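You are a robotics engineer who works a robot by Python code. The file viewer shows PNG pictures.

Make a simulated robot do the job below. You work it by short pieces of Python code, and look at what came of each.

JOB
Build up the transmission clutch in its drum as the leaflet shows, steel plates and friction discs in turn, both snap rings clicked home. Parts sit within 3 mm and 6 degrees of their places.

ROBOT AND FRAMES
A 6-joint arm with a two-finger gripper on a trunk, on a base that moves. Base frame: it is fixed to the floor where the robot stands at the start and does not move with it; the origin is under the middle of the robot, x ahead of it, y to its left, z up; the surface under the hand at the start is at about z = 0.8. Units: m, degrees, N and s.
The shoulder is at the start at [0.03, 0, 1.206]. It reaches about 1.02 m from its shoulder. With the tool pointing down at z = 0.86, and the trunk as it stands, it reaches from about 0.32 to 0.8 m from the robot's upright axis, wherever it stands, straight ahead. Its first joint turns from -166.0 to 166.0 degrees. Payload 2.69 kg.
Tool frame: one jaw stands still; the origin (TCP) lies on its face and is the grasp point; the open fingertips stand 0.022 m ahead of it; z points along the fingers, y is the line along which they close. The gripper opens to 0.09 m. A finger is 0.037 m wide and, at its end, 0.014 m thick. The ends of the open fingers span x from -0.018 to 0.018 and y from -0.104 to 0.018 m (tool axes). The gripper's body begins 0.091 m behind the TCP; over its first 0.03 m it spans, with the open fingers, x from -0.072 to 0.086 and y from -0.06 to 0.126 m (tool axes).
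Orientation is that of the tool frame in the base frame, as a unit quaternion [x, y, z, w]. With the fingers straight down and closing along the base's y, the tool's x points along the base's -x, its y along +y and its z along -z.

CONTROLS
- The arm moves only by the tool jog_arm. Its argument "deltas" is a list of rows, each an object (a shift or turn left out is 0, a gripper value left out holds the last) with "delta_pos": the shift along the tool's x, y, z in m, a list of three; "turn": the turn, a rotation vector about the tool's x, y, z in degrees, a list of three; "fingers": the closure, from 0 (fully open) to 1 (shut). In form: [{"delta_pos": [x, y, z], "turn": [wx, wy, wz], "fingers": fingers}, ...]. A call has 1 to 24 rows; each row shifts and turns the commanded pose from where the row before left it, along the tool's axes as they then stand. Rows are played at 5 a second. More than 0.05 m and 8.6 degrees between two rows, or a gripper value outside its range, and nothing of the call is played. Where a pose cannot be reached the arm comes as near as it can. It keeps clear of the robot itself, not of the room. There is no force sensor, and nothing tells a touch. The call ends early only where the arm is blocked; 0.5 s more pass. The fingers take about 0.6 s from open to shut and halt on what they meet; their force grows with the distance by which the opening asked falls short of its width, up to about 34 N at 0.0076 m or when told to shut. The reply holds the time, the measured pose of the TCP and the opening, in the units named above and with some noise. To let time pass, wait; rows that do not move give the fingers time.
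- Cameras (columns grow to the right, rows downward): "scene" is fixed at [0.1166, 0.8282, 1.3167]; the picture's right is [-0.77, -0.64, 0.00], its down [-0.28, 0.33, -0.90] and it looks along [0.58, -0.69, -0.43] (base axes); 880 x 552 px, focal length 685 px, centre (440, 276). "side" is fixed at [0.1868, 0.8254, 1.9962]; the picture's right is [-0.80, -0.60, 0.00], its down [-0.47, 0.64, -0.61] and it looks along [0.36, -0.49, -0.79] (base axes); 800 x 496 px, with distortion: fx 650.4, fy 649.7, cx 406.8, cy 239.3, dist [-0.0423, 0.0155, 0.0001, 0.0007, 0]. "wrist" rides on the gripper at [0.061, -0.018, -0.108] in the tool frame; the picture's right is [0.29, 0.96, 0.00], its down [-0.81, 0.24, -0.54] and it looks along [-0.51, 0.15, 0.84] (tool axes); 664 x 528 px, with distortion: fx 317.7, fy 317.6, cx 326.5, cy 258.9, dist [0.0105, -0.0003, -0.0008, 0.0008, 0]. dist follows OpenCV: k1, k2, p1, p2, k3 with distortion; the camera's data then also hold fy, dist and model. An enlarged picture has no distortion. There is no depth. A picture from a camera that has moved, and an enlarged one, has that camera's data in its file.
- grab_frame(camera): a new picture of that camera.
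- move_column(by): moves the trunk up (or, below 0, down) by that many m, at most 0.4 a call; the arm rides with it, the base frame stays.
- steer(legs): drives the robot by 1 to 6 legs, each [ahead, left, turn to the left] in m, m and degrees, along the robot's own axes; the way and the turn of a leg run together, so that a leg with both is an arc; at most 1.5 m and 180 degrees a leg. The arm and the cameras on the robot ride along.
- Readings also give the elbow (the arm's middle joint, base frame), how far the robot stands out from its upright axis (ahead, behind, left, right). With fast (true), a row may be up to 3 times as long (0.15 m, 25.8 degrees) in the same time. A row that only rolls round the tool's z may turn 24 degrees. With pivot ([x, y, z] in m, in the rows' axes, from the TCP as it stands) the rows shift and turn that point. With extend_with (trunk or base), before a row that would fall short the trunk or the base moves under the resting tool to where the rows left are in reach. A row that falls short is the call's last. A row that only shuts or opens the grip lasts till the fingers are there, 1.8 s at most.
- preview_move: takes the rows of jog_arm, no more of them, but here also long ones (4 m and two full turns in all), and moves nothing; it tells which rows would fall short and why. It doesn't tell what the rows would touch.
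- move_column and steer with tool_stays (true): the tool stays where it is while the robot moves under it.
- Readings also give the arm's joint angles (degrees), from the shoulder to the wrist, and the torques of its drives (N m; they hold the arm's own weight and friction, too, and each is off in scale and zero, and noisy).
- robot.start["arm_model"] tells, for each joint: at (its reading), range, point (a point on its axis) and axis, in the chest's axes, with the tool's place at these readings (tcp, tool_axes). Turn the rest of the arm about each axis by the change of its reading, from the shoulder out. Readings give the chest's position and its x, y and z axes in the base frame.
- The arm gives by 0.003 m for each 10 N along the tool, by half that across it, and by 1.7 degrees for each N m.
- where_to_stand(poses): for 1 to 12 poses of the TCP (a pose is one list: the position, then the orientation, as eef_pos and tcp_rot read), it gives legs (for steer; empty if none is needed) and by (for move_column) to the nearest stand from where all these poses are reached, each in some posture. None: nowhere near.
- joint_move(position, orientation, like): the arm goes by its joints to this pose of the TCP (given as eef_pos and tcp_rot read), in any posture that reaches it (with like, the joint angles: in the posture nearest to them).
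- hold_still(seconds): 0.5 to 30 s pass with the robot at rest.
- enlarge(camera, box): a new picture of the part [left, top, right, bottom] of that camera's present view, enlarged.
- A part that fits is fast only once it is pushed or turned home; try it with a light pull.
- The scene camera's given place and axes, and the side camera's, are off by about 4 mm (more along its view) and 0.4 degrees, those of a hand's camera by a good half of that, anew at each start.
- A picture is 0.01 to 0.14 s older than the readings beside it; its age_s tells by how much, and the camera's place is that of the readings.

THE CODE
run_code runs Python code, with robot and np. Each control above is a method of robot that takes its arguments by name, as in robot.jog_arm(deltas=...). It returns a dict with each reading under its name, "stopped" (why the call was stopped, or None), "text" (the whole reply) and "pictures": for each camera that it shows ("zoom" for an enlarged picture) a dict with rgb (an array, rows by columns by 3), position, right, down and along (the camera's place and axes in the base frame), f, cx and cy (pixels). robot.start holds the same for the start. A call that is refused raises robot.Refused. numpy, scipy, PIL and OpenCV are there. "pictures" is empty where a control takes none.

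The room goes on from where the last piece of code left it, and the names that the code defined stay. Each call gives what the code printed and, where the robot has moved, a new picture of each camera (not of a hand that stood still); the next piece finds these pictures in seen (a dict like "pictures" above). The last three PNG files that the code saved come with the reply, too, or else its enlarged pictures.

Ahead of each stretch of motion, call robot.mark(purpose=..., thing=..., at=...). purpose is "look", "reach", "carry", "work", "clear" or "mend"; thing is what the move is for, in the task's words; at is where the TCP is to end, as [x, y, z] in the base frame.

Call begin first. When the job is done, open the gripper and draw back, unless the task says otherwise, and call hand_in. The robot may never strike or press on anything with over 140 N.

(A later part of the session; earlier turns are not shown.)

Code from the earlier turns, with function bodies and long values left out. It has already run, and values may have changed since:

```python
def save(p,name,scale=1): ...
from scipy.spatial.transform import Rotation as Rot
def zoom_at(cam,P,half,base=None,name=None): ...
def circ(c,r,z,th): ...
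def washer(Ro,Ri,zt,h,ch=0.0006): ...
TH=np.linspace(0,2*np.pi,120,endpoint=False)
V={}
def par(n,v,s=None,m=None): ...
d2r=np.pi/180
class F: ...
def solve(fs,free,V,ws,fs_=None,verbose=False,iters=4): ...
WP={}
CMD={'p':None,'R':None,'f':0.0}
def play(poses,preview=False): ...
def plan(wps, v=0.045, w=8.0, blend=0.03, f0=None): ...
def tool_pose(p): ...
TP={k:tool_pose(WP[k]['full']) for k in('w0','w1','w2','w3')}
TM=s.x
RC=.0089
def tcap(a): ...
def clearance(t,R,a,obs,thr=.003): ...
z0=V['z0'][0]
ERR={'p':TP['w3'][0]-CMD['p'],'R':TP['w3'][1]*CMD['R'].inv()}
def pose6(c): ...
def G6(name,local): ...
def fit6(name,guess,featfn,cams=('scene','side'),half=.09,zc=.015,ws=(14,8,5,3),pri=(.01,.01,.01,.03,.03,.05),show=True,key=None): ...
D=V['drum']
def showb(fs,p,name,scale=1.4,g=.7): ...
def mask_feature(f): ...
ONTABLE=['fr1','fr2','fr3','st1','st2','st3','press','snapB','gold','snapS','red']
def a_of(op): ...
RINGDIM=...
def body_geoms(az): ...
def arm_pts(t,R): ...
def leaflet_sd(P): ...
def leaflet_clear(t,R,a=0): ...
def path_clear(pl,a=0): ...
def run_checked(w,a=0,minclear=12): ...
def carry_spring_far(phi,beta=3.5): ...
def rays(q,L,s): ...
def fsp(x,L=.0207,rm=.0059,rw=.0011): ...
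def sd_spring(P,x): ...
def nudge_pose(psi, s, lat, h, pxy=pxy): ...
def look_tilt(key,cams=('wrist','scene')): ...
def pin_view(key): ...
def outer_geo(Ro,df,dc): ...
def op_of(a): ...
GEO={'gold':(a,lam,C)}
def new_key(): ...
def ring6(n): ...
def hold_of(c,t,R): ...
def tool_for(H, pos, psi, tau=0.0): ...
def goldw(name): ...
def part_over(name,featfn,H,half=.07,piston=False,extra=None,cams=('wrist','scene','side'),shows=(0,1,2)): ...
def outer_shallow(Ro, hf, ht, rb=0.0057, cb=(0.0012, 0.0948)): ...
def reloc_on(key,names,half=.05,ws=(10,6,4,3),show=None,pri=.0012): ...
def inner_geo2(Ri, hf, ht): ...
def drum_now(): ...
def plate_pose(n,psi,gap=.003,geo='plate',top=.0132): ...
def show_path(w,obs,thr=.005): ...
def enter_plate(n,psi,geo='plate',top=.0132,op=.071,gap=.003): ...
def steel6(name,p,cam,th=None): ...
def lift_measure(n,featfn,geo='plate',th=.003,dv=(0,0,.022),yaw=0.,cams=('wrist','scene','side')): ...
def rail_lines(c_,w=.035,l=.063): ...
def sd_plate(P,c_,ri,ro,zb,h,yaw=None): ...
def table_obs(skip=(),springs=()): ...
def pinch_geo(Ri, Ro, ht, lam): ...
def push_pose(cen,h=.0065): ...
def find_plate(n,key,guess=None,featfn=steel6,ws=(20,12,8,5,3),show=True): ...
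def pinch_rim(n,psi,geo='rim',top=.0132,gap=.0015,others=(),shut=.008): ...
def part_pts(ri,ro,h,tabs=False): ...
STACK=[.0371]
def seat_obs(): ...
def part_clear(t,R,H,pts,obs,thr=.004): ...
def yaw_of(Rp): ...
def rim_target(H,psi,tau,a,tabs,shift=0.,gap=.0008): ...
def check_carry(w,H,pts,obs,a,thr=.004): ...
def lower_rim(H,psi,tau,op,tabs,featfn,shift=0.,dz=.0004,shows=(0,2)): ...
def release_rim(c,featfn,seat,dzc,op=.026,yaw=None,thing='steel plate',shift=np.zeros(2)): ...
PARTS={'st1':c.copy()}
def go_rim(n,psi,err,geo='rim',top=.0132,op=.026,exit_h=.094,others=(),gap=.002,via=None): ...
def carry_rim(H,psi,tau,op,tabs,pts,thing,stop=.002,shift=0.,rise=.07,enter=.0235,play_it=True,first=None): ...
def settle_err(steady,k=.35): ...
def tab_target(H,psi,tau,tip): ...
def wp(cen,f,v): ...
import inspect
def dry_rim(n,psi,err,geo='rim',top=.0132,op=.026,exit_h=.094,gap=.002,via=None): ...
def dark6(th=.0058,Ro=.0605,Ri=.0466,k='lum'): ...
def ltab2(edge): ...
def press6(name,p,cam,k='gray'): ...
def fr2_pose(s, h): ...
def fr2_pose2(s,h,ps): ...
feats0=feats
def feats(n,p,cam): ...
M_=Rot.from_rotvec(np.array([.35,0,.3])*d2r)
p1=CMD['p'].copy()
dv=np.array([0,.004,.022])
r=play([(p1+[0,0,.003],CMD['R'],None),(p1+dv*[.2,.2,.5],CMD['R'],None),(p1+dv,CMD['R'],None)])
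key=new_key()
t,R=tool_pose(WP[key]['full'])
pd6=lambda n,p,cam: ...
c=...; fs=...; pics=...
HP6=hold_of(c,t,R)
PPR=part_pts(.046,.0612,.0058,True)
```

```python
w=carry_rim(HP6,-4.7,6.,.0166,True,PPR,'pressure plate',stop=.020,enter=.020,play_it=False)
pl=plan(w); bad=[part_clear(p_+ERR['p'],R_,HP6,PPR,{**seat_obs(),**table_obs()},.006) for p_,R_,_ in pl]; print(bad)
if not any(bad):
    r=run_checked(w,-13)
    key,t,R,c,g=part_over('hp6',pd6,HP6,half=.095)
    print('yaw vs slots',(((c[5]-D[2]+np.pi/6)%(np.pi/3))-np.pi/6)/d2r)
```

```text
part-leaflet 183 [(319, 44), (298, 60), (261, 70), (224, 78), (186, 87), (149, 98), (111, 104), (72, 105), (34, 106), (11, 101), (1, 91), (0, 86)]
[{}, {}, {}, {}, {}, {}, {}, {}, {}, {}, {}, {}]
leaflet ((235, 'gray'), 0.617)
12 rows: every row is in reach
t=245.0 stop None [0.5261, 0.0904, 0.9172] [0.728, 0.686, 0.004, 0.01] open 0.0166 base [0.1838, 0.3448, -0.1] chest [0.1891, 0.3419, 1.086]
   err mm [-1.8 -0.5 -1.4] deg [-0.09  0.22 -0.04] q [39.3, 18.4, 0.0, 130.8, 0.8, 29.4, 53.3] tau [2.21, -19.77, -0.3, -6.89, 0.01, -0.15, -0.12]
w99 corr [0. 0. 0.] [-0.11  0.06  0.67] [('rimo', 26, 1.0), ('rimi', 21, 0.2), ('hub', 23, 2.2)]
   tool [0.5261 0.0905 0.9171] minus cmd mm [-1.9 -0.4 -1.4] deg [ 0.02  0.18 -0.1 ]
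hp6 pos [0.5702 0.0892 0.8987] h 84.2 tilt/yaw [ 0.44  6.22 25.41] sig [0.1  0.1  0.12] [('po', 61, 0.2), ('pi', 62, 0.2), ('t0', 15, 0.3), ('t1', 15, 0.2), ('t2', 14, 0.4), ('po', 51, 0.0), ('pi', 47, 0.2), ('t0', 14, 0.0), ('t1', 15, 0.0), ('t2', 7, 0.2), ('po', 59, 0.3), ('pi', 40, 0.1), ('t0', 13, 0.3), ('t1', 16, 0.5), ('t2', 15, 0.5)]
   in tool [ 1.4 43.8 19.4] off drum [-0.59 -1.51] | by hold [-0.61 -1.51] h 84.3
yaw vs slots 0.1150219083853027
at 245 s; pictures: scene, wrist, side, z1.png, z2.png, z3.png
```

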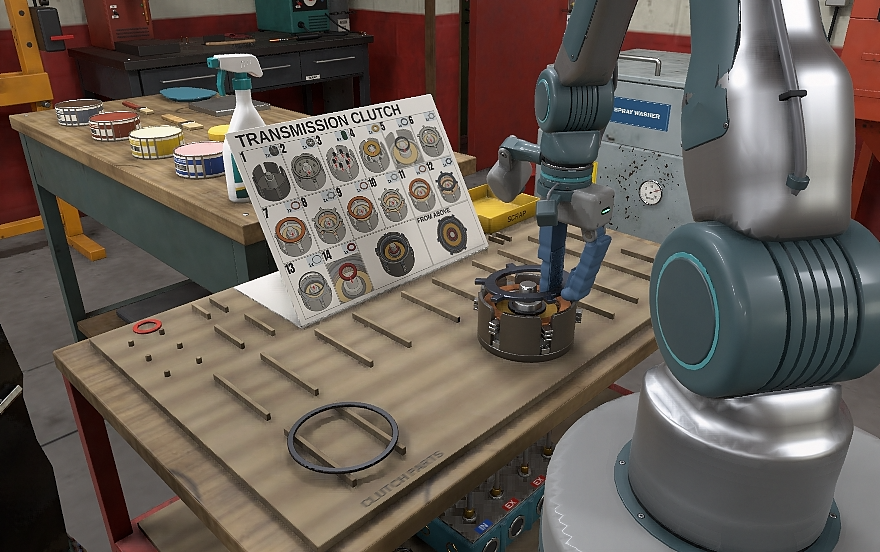

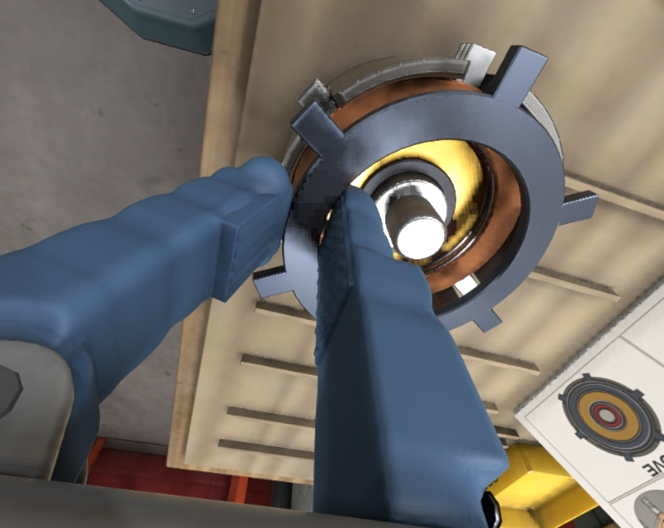

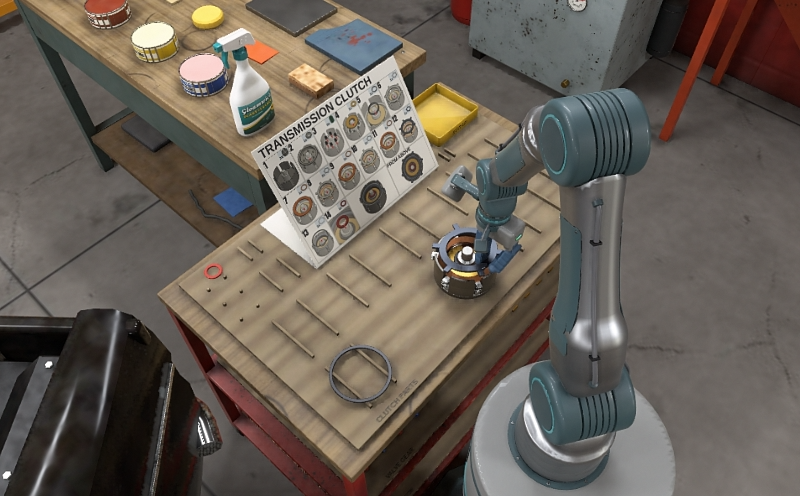

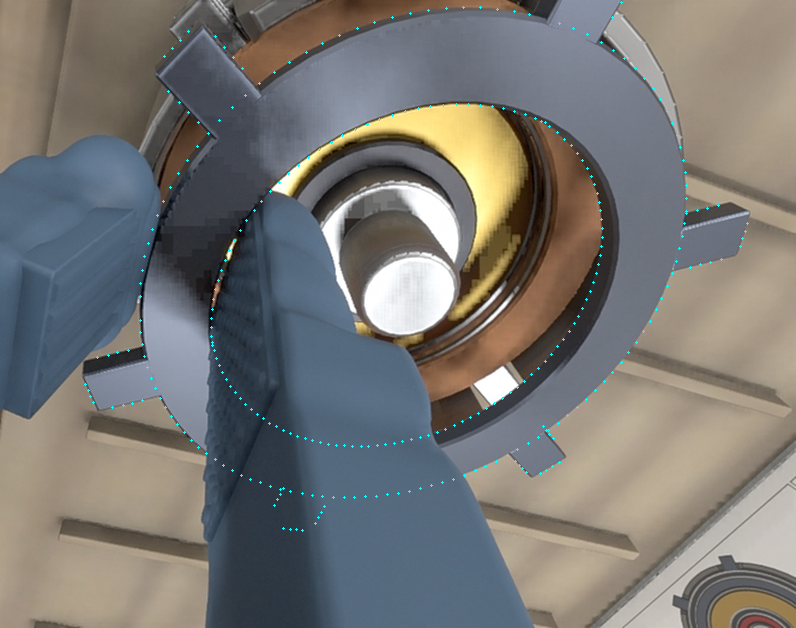

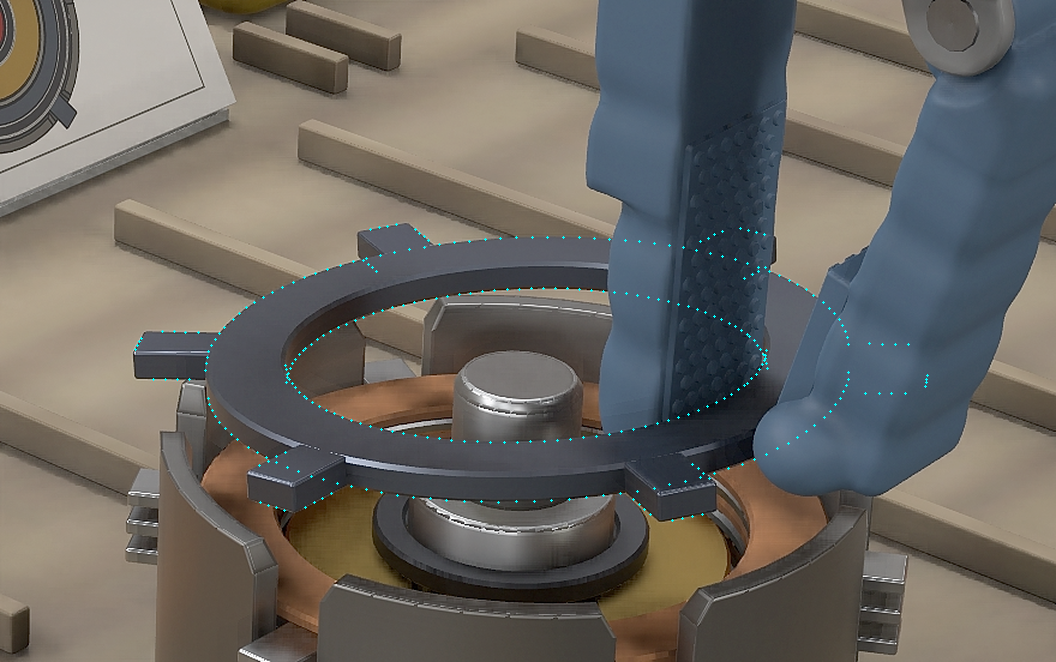

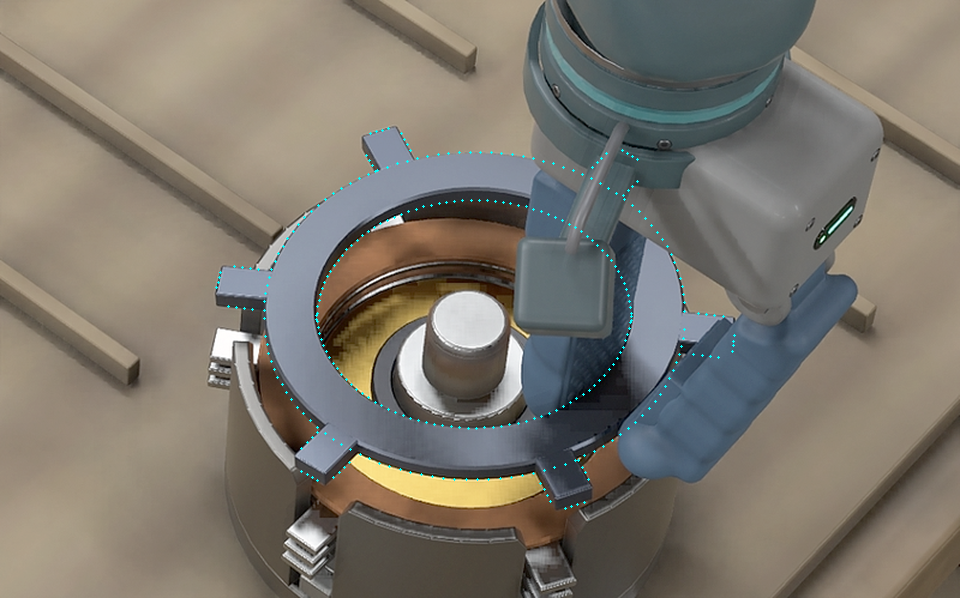

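```python
HP6=hold_of(c,t,R); ERR['p']=ERR['p']+np.array([.0008,.0006,.0004])
key,t,R,c=lower_rim(HP6,-4.7,6.2,.0166,True,pd6)
W=pose6(c)[0]+pose6(c)[1].apply(PPR); print('low',(W[:,2].min()-z0)*1000,part_clear(t,R,hold_of(c,t,R),PPR,seat_obs(),.005))
```

```text
corr [ -0.2   1.  -18.4]
t=246.6 stop None [0.5247, 0.0901, 0.8992] [0.728, 0.686, 0.005, 0.012] open 0.0166 base [0.1838, 0.3449, -0.1] chest [0.1891, 0.3419, 1.086]
   err mm [-3.  -1.8 -1. ] deg [-0.12  0.02  0.07] q [39.3, 20.7, 0.0, 131.4, 0.8, 26.4, 53.2] tau [1.59, -19.63, 0.09, -5.99, -0.1, -0.13, -0.1]
w100 corr [ 0. -0. -0.] [-0.1  -0.14  0.18] [('rimo', 46, 0.5), ('rimi', 39, 0.2), ('hub', 25, 2.3)]
   tool [0.5258 0.0907 0.8997] minus cmd mm [-1.9 -1.3 -0.5] deg [0.   0.23 0.17]
hp6 pos [0.5698 0.0893 0.881 ] h 66.5 tilt/yaw [ 0.27  6.17 25.65] sig [0.14 0.17 0.2 ] [('po', 18, 0.2), ('pi', 43, 0.4), ('t0', 10, 0.2), ('t1', 14, 0.3), ('t2', 11, 0.5), ('po', 28, 0.9), ('pi', 15, 0.6), ('t0', 12, 0.2), ('t1', 13, 0.7), ('t2', 3, 1.0), ('po', 39, 0.5), ('pi', 40, 0.6), ('t0', 6, 0.2), ('t1', 14, 0.2), ('t2', 15, 0.3)]
   in tool [ 1.3 43.6 19.6] off drum [-0.97 -1.43] | by hold [-0.84 -1.27] h 66.7
yaw vs slots 0.34852717449609444 fingers {'ttip-wall': 2.5, 'tcap-wall': 1.9}
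low 58.97859975855824 {'wall': -0.1, 'stack': 3.3}
at 247 s; pictures: scene, wrist, side, z1.png, z3.png
```

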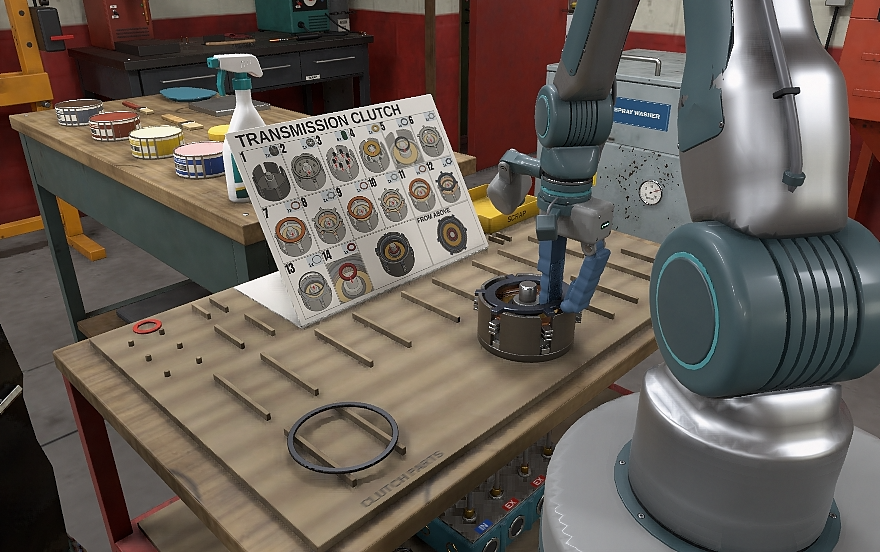

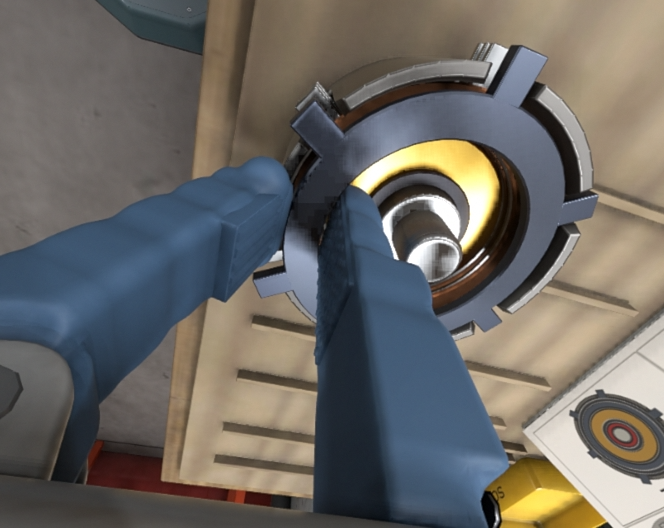

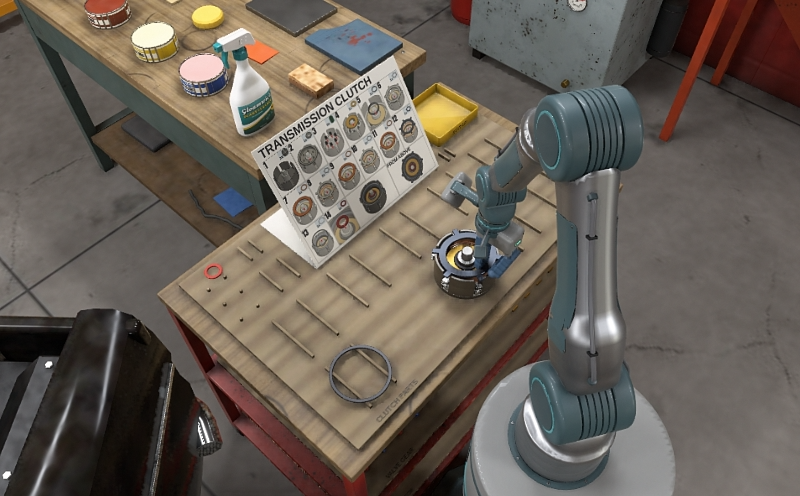

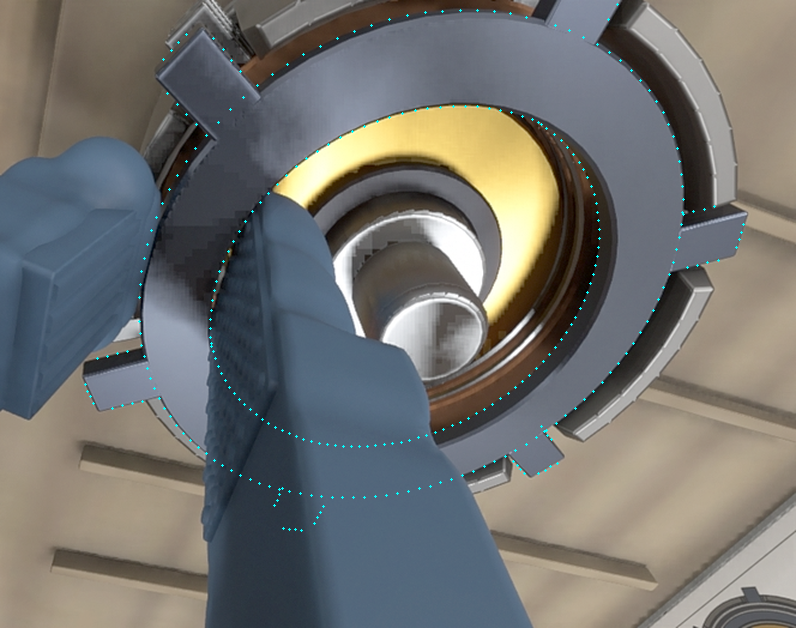

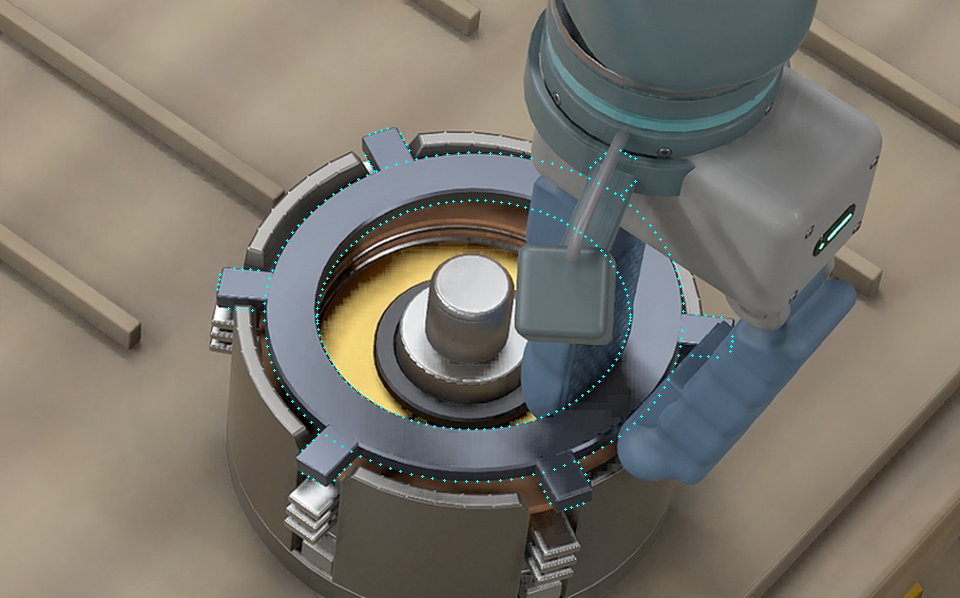

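```python
e=D[:2]+np.array([.0003,0])-c[:2]; p1=CMD['p']+np.r_[e*.9,-.0008]
r=play([(p1,CMD['R'],None)]*2)
key,t,R,c,g=part_over('hp6',pd6,HP6,half=.095,shows=()); print('yaw vs slots',(((c[5]-D[2]+np.pi/6)%(np.pi/3))-np.pi/6)/d2r,part_clear(t,R,hold_of(c,t,R),PPR,seat_obs(),.005),clearance(t,R,a_of(.0166),seat_obs(),.005))
if np.linalg.norm(c[:2]-D[:2])<.0009:
    c=release_rim(c,pd6,.0566,0,thing='pressure plate',shift=c[:2]-D[:2]); print((c[2]-z0)*1000, c[3:]/d2r)
```

```text
t=247.0 stop None [0.5253, 0.0921, 0.8975] [0.728, 0.686, 0.004, 0.011] open 0.0166 base [0.1838, 0.3448, -0.1] chest [0.1892, 0.342, 1.086]
   err mm [-3.5 -1.1 -1.9] deg [-0.12  0.18  0.07] q [39.1, 20.8, 0.0, 131.5, 0.7, 26.2, 53.5] tau [1.46, -19.38, -0.29, -5.65, -0.1, -0.26, -0.11]
w101 corr [-0.    0.01  0.  ] [-0.97 -0.28  0.47] [('rimo', 45, 0.4), ('rimi', 43, 0.2), ('hub', 19, 2.2)]
   tool [0.526  0.0919 0.8984] minus cmd mm [-2.8 -1.3 -1. ] deg [-0.05  0.09  0.17]
hp6 pos [0.57   0.0907 0.8804] h 65.9 tilt/yaw [ 0.46  6.26 25.45] sig [0.15 0.14 0.19] [('po', 21, 0.7), ('pi', 43, 0.2), ('t0', 14, 0.6), ('t1', 16, 0.4), ('t2', 9, 0.6), ('po', 18, 0.4), ('pi', 9, 0.3), ('t0', 13, 0.4), ('t1', 14, 0.2), ('t2', 4, 0.3), ('po', 37, 2.3), ('pi', 44, 0.0), ('t0', 10, 0.2), ('t1', 14, 0.8), ('t2', 12, 0.4)]
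   in tool [ 1.5 43.5 19. ] off drum [-0.77  0.01] | by hold [-0.56 -0.03] h 65.5
yaw vs slots 0.15467904988702533 {'wall': 0.5, 'stack': 2.6} {'tpad-wall': 4.7, 'ttip-wall': 1.1, 'tcap-wall': 0.5}
t=247.8 stop None [0.5257, 0.0918, 0.8975] [0.728, 0.686, 0.004, 0.01] open 0.0255 base [0.1838, 0.3448, -0.1] chest [0.189, 0.342, 1.0861]
   err mm [-3.1 -1.4 -1.9] deg [-0.04  0.26  0.07] q [39.1, 21.0, 0.0, 131.3, 0.8, 26.4, 53.5] tau [1.97, -18.47, -0.15, -5.11, -0.01, -0.2, -0.12]
w102 corr [-0.    0.01  0.  ] [-0.9  -0.33  0.44] [('rimo', 51, 0.3), ('rimi', 56, 0.2), ('hub', 16, 2.4)]
   tool [0.5265 0.0917 0.8982] minus cmd mm [-2.4 -1.5 -1.1] deg [0.04 0.16 0.18]
hp6 pos [0.5712 0.0905 0.8702] h 55.7 tilt/yaw [ 0.57  0.82 25.39] sig [0.16 0.14 0.29] [('po', 24, 1.4), ('pi', 80, 0.3), ('t0', 12, 1.1), ('t1', 8, 0.8), ('t2', 6, 0.2), ('po', 4, 1.2), ('pi', 55, 0.8), ('t0', 3, 1.5), ('t1', 9, 0.8), ('t2', 5, 0.8), ('po', 22, 1.3), ('pi', 79, 0.3), ('t0', 13, 1.4), ('t1', 9, 1.3), ('t2', 13, 1.6)]
off [ 0.436  -0.1748]
55.7112114933711 [ 0.572   0.8246 25.3877]
at 248 s; pictures: scene, wrist, side, z1.png, z2.png, z3.png
```

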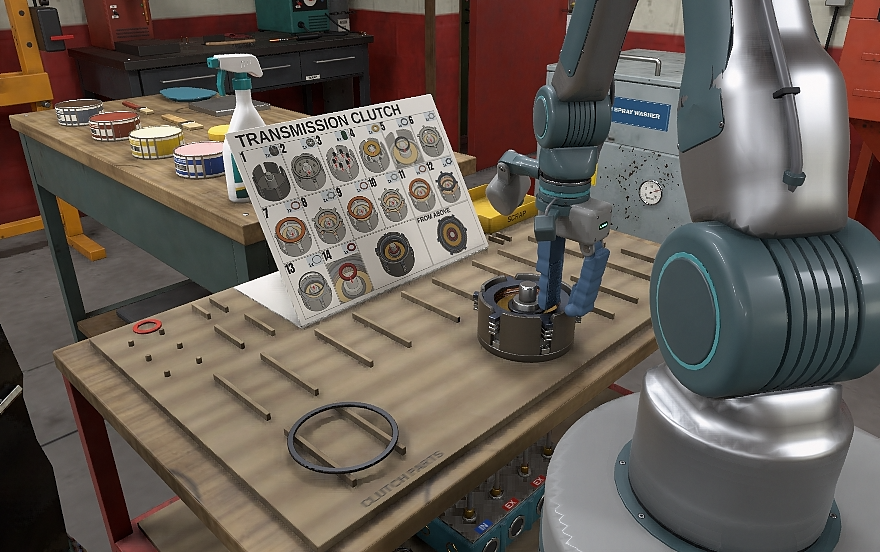

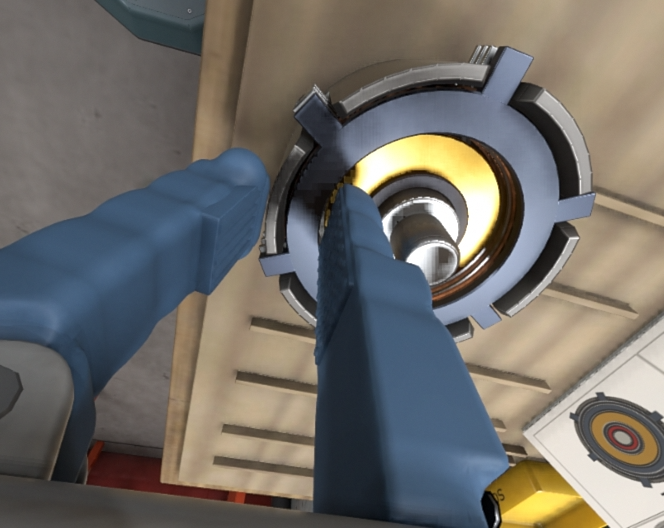

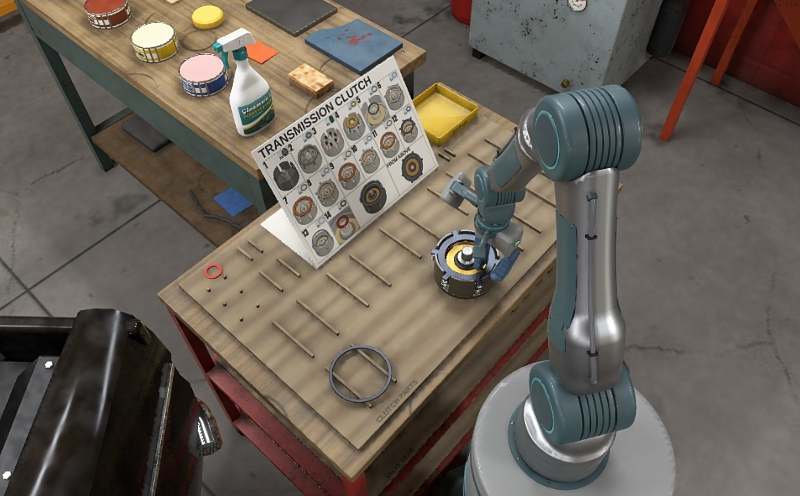

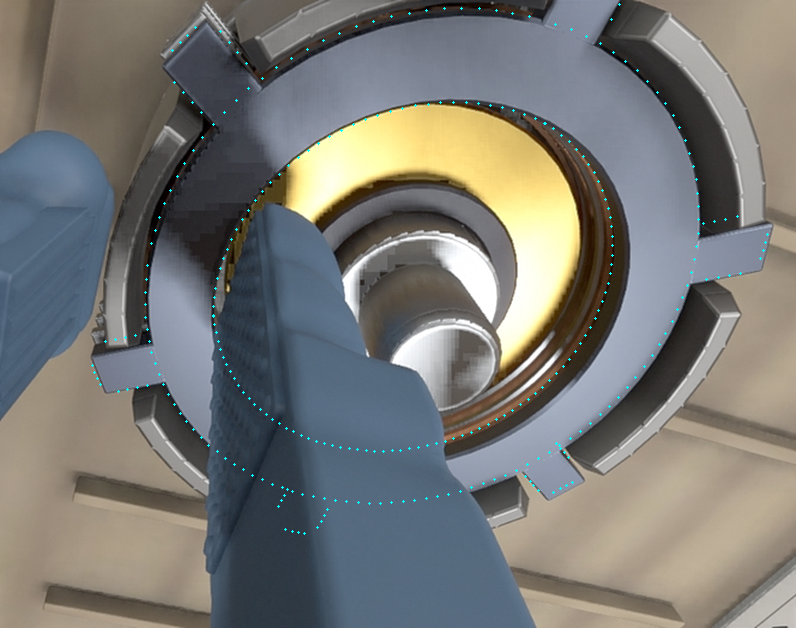

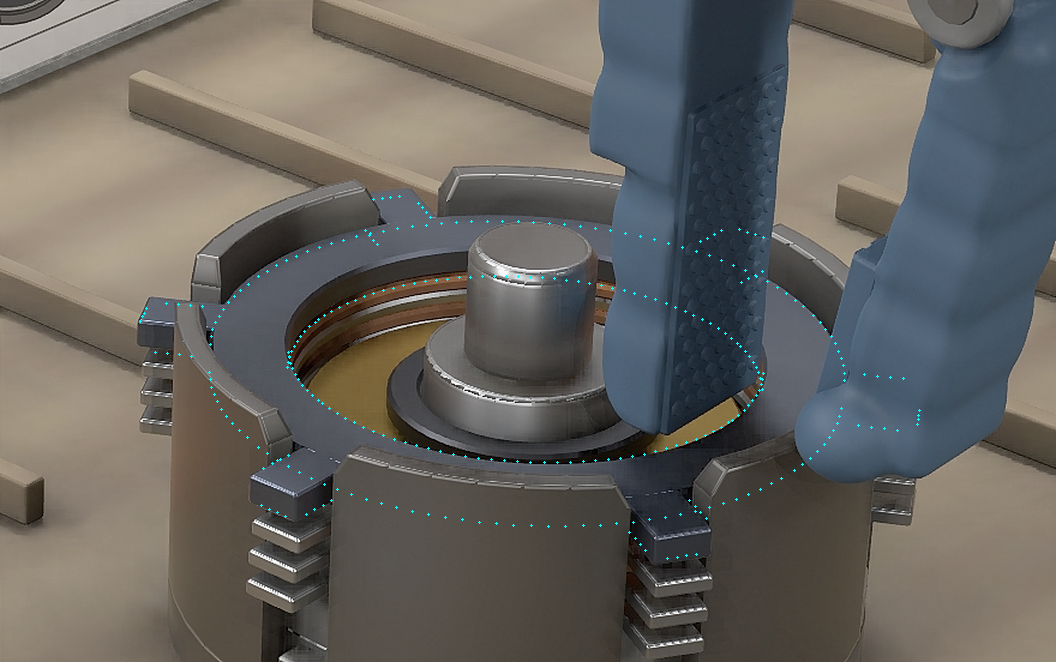

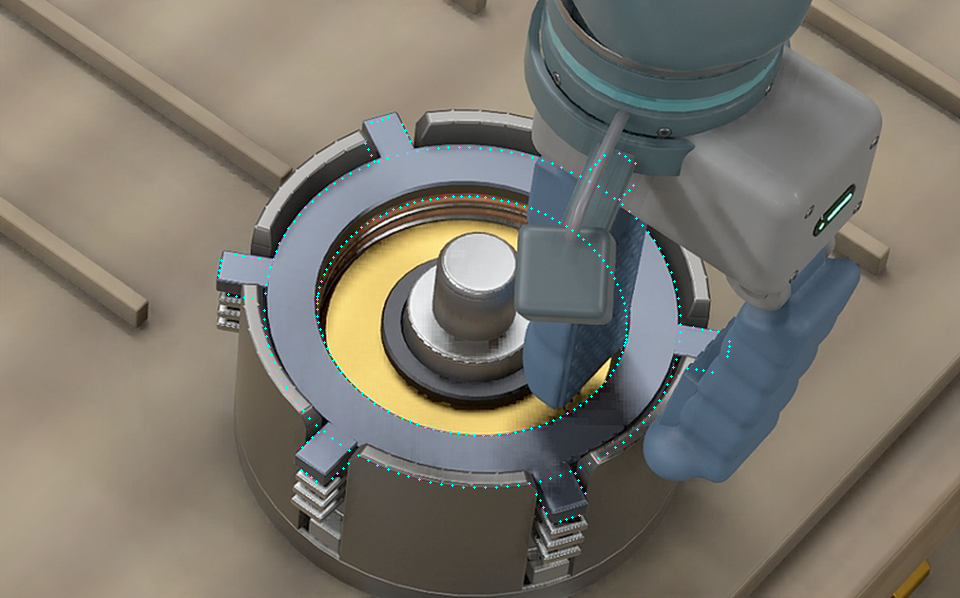

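```python
key=list(TP.keys())[-1]
c2,fs,pics=fit6('hp6',np.r_[D[:2],z0+.0566,0,0,D[2]],lambda n,p,cam:press6(n,p,cam,'gray'),cams=('wrist','scene','side'),half=.095,zc=0,key=key,ws=(6,4,3),show=False,pri=(.002,.002,.003,.03,.03,.03))
save(zoom_at('scene',np.r_[V['snapB'][:2],z0+.012],.075),'z1.png',1.3)
save(zoom_at('side',np.r_[V['snapB'][:2],z0+.012],.075),'z2.png',1.3)
save(robot.enlarge(camera='scene',box=[285,225,485,330])['pictures']['zoom'],'z3.png',1.4)
```

```text
hp6 pos [0.5714 0.0905 0.8708] h 56.3 tilt/yaw [-0.08  0.13 25.43] sig [0.12 0.13 0.15] [('po', 75, 0.8), ('pi', 80, 1.0), ('t0', 13, 0.9), ('t1', 16, 1.0), ('t2', 11, 0.6), ('po', 41, 0.2), ('pi', 80, 0.5), ('t0', 16, 0.4), ('t1', 16, 0.7), ('t2', 8, 0.3), ('po', 69, 0.7), ('pi', 85, 0.8), ('t0', 17, 0.7), ('t1', 9, 0.1), ('t2', 11, 0.5)]
at 248 s; pictures: z1.png, z2.png, z3.png
```

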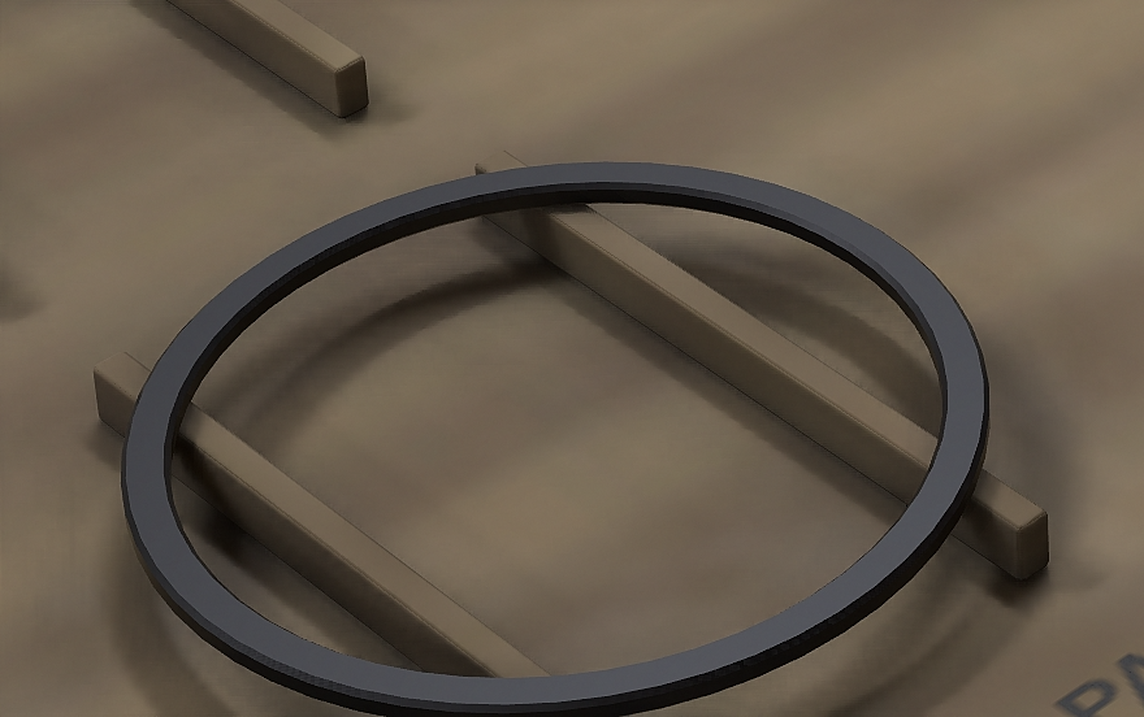

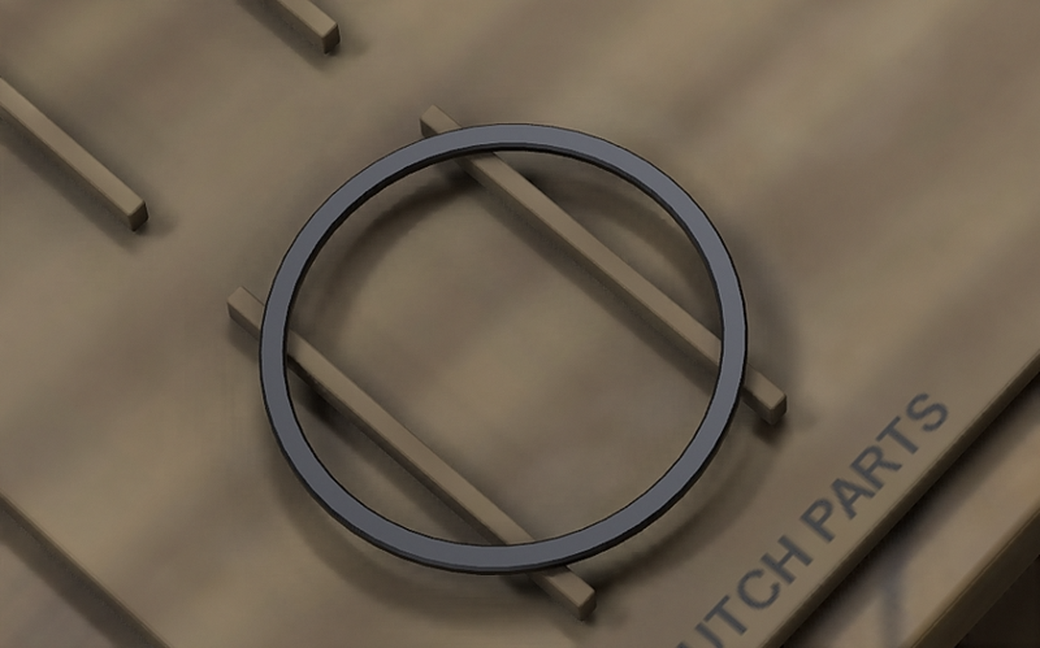

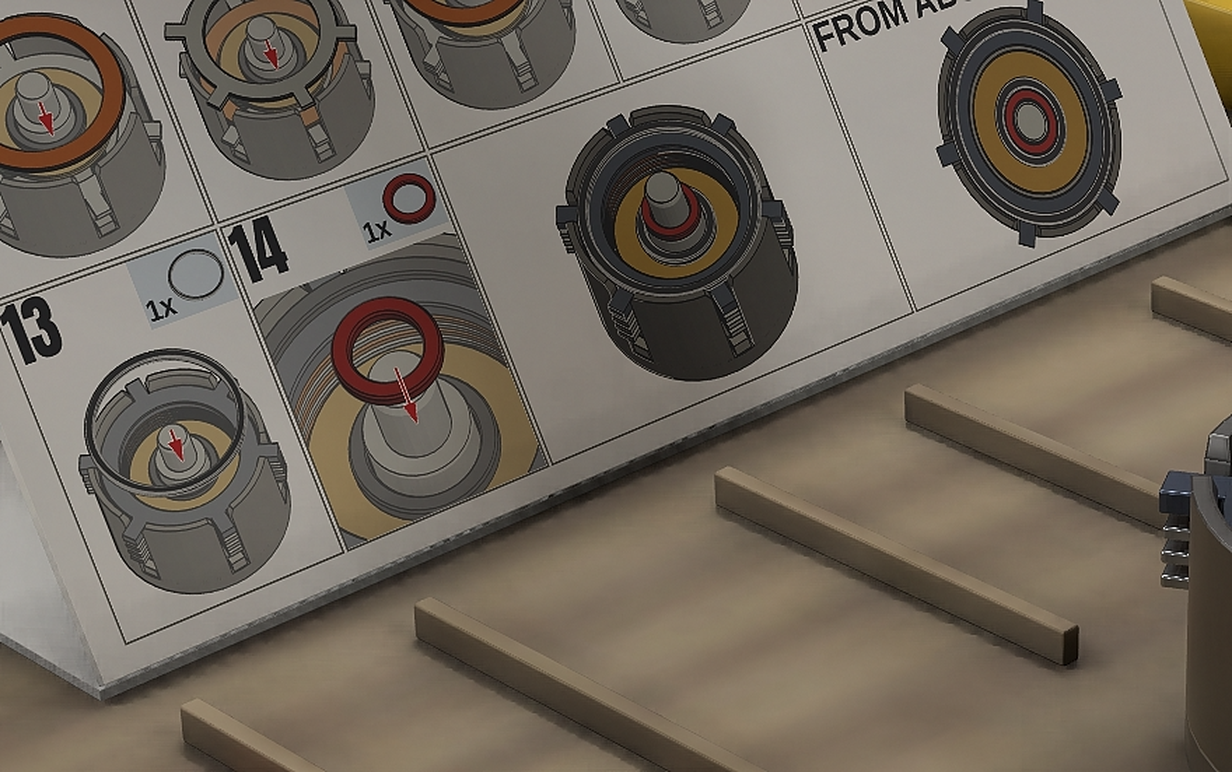

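```python
STACK.append(.0623); PARTS['press']=c2.copy()
par('dsB',[.0615,.0555,.004],[.001,.001,.001])
def snapB6(name,p,cam,k='dark',ch=.0009):
    fs=[F(p,cam,G6(name,lambda V,t,o=o:np.stack([circ((0,0),r_,z_,t) for r_,z_ in washer(V['dsB'][0],V['dsB'][1],V['dsB'][2],V['dsB'][2],ch)[o]])),TH,k,-1 if o else 1,tag='s'+'oi'[o]) for o in (0,1)]
    return [mask_feature(f) for f in fs] if cam=='wrist' else fs
for k in ('gray','dark'):
    c,fs,pics=fit6('sB6',np.r_[V['snapB'][:2],z0+.0102,0,0,0],lambda n,p,cam:snapB6(n,p,cam,k),cams=('scene','side'),half=.085,zc=0,ws=(10,6,4,3),show=False,pri=(.01,.01,.0002,.002,.002,.001))
    solve(fs,['sB6','dsB'],V,(4,3,3)); print(k,V['sB6'],V['dsB']*1000)
for i,p in enumerate(pics): showb(fs,p,'z%d.png'%(i+1),1.3)
for lam_ in (3,5,7,9):
    for ht in (7,7.5):
        a_,l_,C_,fd=pinch_geo(.0555,.0615,ht/1000,lam_); print(lam_,ht,'a %.1f open %.1f fixed depth %.1f'%(a_,op_of(a_)*1000,fd*1000),C_)
```

```text
sB6 pos [0.598  0.419  0.8246] h 10.1 tilt/yaw [ 0.06  0.06 -0.  ] sig [0.15 0.15 0.17] [('so', 108, 0.6), ('si', 115, 0.9), ('so', 120, 1.4), ('si', 120, 0.4)]
gray [0.5979 0.4187 0.8247 0.0004 0.0005 0.    ] [61.0617 55.2754  4.0023]
sB6 pos [0.5977 0.4183 0.8247] h 10.2 tilt/yaw [0.01 0.   0.  ] sig [0.2  0.16 0.17] [('so', 66, 0.6), ('si', 66, 1.0), ('so', 106, 1.4), ('si', 102, 1.3)]
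dark [ 0.5978  0.4188  0.8245  0.      0.0001 -0.    ] [61.6448 54.7098  3.9034]
3 7 a -19.5 open 8.4 fixed depth 16.9 [0.0006 0.0537 0.0061]
3 7.5 a -19.5 open 8.4 fixed depth 17.4 [0.0006 0.0537 0.0056]
5 7 a -19.5 open 8.4 fixed depth 16.4 [0.0006 0.0536 0.0084]
5 7.5 a -19.4 open 8.5 fixed depth 16.9 [0.0006 0.0536 0.0079]
7 7 a -19.5 open 8.4 fixed depth 15.8 [0.0006 0.0534 0.0108]
7 7.5 a -19.4 open 8.5 fixed depth 16.3 [0.0006 0.0534 0.0103]
9 7 a -19.5 open 8.4 fixed depth 15.2 [0.0006 0.0531 0.0131]
9 7.5 a -19.4 open 8.5 fixed depth 15.7 [0.0006 0.0531 0.0126]
at 248 s; pictures: z1.png, z2.png
```

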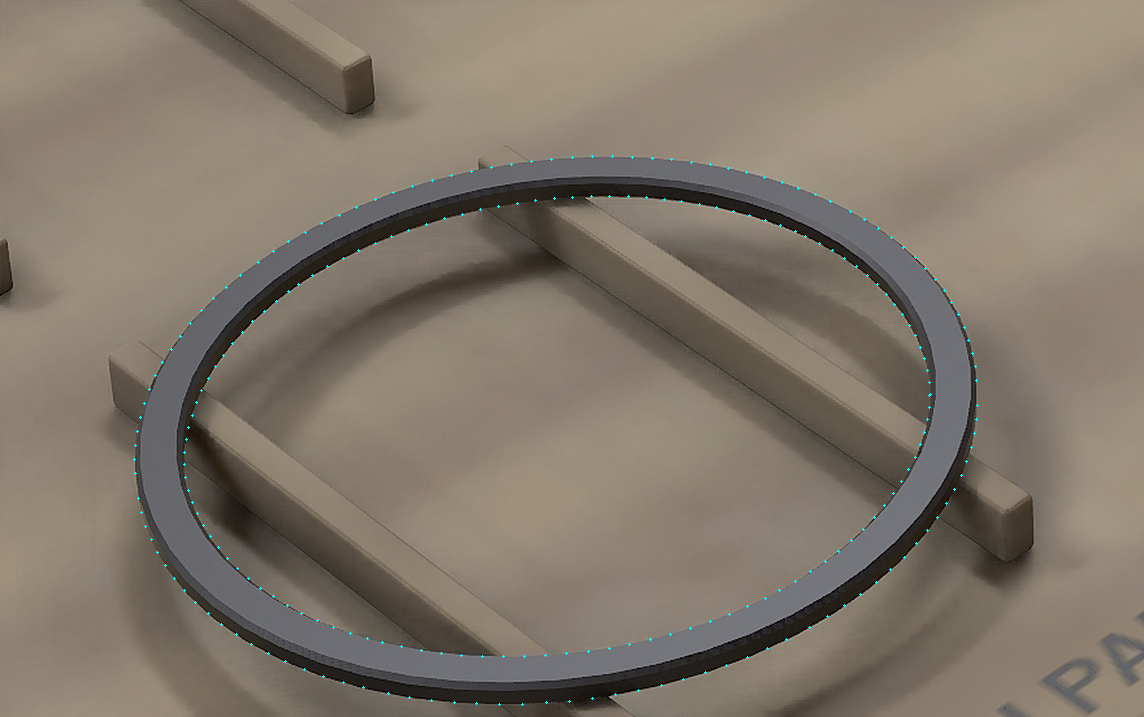

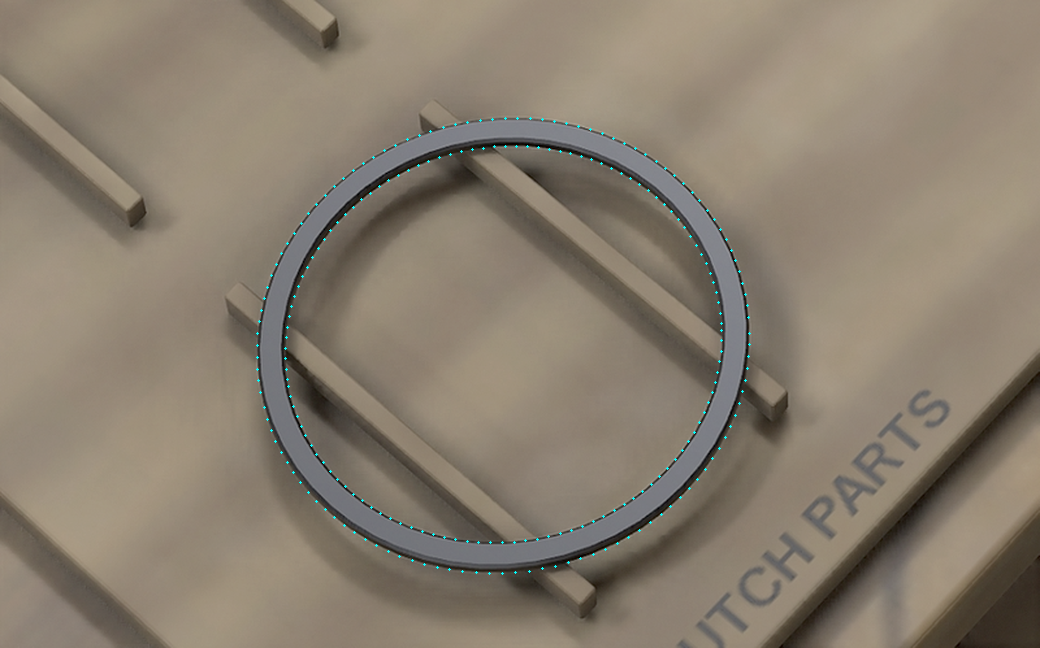

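```python
V['dsB'][:]=[.0615,.0549,.004]; V['sB6'][:]=[.5978,.4188,z0+.0102,0,0,0]; V['snapB'][:2]=V['sB6'][:2]
RINGDIM['snapB']=(.055,.0614,.004)
def feats(n,p,cam):
    return snapB6('sB6',p,cam,'dark') if n=='snapB' else feats0(n,p,cam)
for lam_ in (12,14,16,18,20):
    a_,l_,C_,fd=pinch_geo(.055,.0614,.0075,lam_); print(lam_,'a %.1f open %.1f fixed depth %.1f'%(a_,op_of(a_)*1000,fd*1000),C_)
a_,l_,C_,fd=pinch_geo(.055,.0614,.0075,16); GEO['snapB']=(a_,l_,C_)
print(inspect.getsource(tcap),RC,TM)
tg,Rg=plate_pose('snapB',-4.7,-.002,'snapB',.0142)
for op in (.0255,.02,.018,.016,.0095): print(op,clearance(tg,Rg,a_of(op),table_obs(),.008))
PSB=part_pts(.055,.0614,.004)
H={'p':C_+Rg.inv().apply([0,0,-.004]),'R':Rg.inv()}
for tau in (3,4,5):
    tf,Rf,ps=rim_target(H,-4.7,tau,a_of(.0088),False); W=tf+Rf.apply(H['p']+H['R'].apply(PSB)); print(tau,'low %.1f high %.1f'%((W[:,2].min()-z0)*1000,(W[:,2].max()-z0)*1000),part_clear(tf,Rf,H,PSB,seat_obs(),.005),clearance(tf,Rf,a_of(.0088),seat_obs(),.005),clearance(tf,Rf,a_of(.016),seat_obs(),.005))
dry_rim('snapB',-4.7,(-.002,-.001,-.001),geo='snapB',top=.0142,op=.018,via=.5)
```

```text
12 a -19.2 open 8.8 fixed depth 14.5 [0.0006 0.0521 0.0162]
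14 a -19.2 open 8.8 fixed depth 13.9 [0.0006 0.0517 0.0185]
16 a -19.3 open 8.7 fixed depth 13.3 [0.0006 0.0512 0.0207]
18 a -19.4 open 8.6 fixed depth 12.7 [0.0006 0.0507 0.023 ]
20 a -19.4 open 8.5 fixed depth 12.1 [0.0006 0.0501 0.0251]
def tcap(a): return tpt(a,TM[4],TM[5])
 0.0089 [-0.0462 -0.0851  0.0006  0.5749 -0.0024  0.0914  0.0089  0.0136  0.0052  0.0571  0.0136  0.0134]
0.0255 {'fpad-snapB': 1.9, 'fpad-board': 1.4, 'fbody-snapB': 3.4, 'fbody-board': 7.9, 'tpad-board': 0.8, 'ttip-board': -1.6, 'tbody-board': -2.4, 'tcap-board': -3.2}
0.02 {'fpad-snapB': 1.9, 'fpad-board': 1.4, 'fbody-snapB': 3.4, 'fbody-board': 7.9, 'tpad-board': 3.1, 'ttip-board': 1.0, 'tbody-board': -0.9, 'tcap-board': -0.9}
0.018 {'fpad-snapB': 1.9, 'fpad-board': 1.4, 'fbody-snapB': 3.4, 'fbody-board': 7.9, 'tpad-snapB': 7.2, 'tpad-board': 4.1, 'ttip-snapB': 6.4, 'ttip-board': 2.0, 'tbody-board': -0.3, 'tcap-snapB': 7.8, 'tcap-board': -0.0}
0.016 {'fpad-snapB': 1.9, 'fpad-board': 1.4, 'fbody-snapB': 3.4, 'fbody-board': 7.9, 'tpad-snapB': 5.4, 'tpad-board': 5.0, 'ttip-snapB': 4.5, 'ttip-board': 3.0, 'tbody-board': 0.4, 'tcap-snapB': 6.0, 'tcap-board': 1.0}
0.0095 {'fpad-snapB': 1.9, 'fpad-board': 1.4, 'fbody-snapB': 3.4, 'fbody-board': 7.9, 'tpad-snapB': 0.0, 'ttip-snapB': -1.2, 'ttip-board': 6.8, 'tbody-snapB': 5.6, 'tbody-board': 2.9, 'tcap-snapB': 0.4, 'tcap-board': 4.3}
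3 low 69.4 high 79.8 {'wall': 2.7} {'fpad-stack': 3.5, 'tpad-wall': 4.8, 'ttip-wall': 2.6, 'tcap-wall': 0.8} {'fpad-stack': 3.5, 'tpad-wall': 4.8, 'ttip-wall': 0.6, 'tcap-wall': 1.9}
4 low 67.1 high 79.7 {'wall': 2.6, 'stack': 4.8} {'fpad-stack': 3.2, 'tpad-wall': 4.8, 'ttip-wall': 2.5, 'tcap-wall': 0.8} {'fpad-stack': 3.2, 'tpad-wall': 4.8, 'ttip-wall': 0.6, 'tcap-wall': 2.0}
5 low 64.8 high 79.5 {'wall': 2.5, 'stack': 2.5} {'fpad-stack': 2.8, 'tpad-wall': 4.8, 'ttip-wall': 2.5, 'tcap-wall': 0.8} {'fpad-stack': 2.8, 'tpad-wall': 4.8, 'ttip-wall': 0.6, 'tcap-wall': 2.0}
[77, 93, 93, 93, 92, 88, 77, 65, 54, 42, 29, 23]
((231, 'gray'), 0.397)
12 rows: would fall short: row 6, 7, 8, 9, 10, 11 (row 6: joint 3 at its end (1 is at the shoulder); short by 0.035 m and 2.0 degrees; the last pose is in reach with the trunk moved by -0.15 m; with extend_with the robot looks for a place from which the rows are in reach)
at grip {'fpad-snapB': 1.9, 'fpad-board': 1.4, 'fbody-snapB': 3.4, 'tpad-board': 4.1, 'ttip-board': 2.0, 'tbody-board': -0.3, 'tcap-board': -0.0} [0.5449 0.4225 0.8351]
at 248 s; pictures: scene, wrist, side
```

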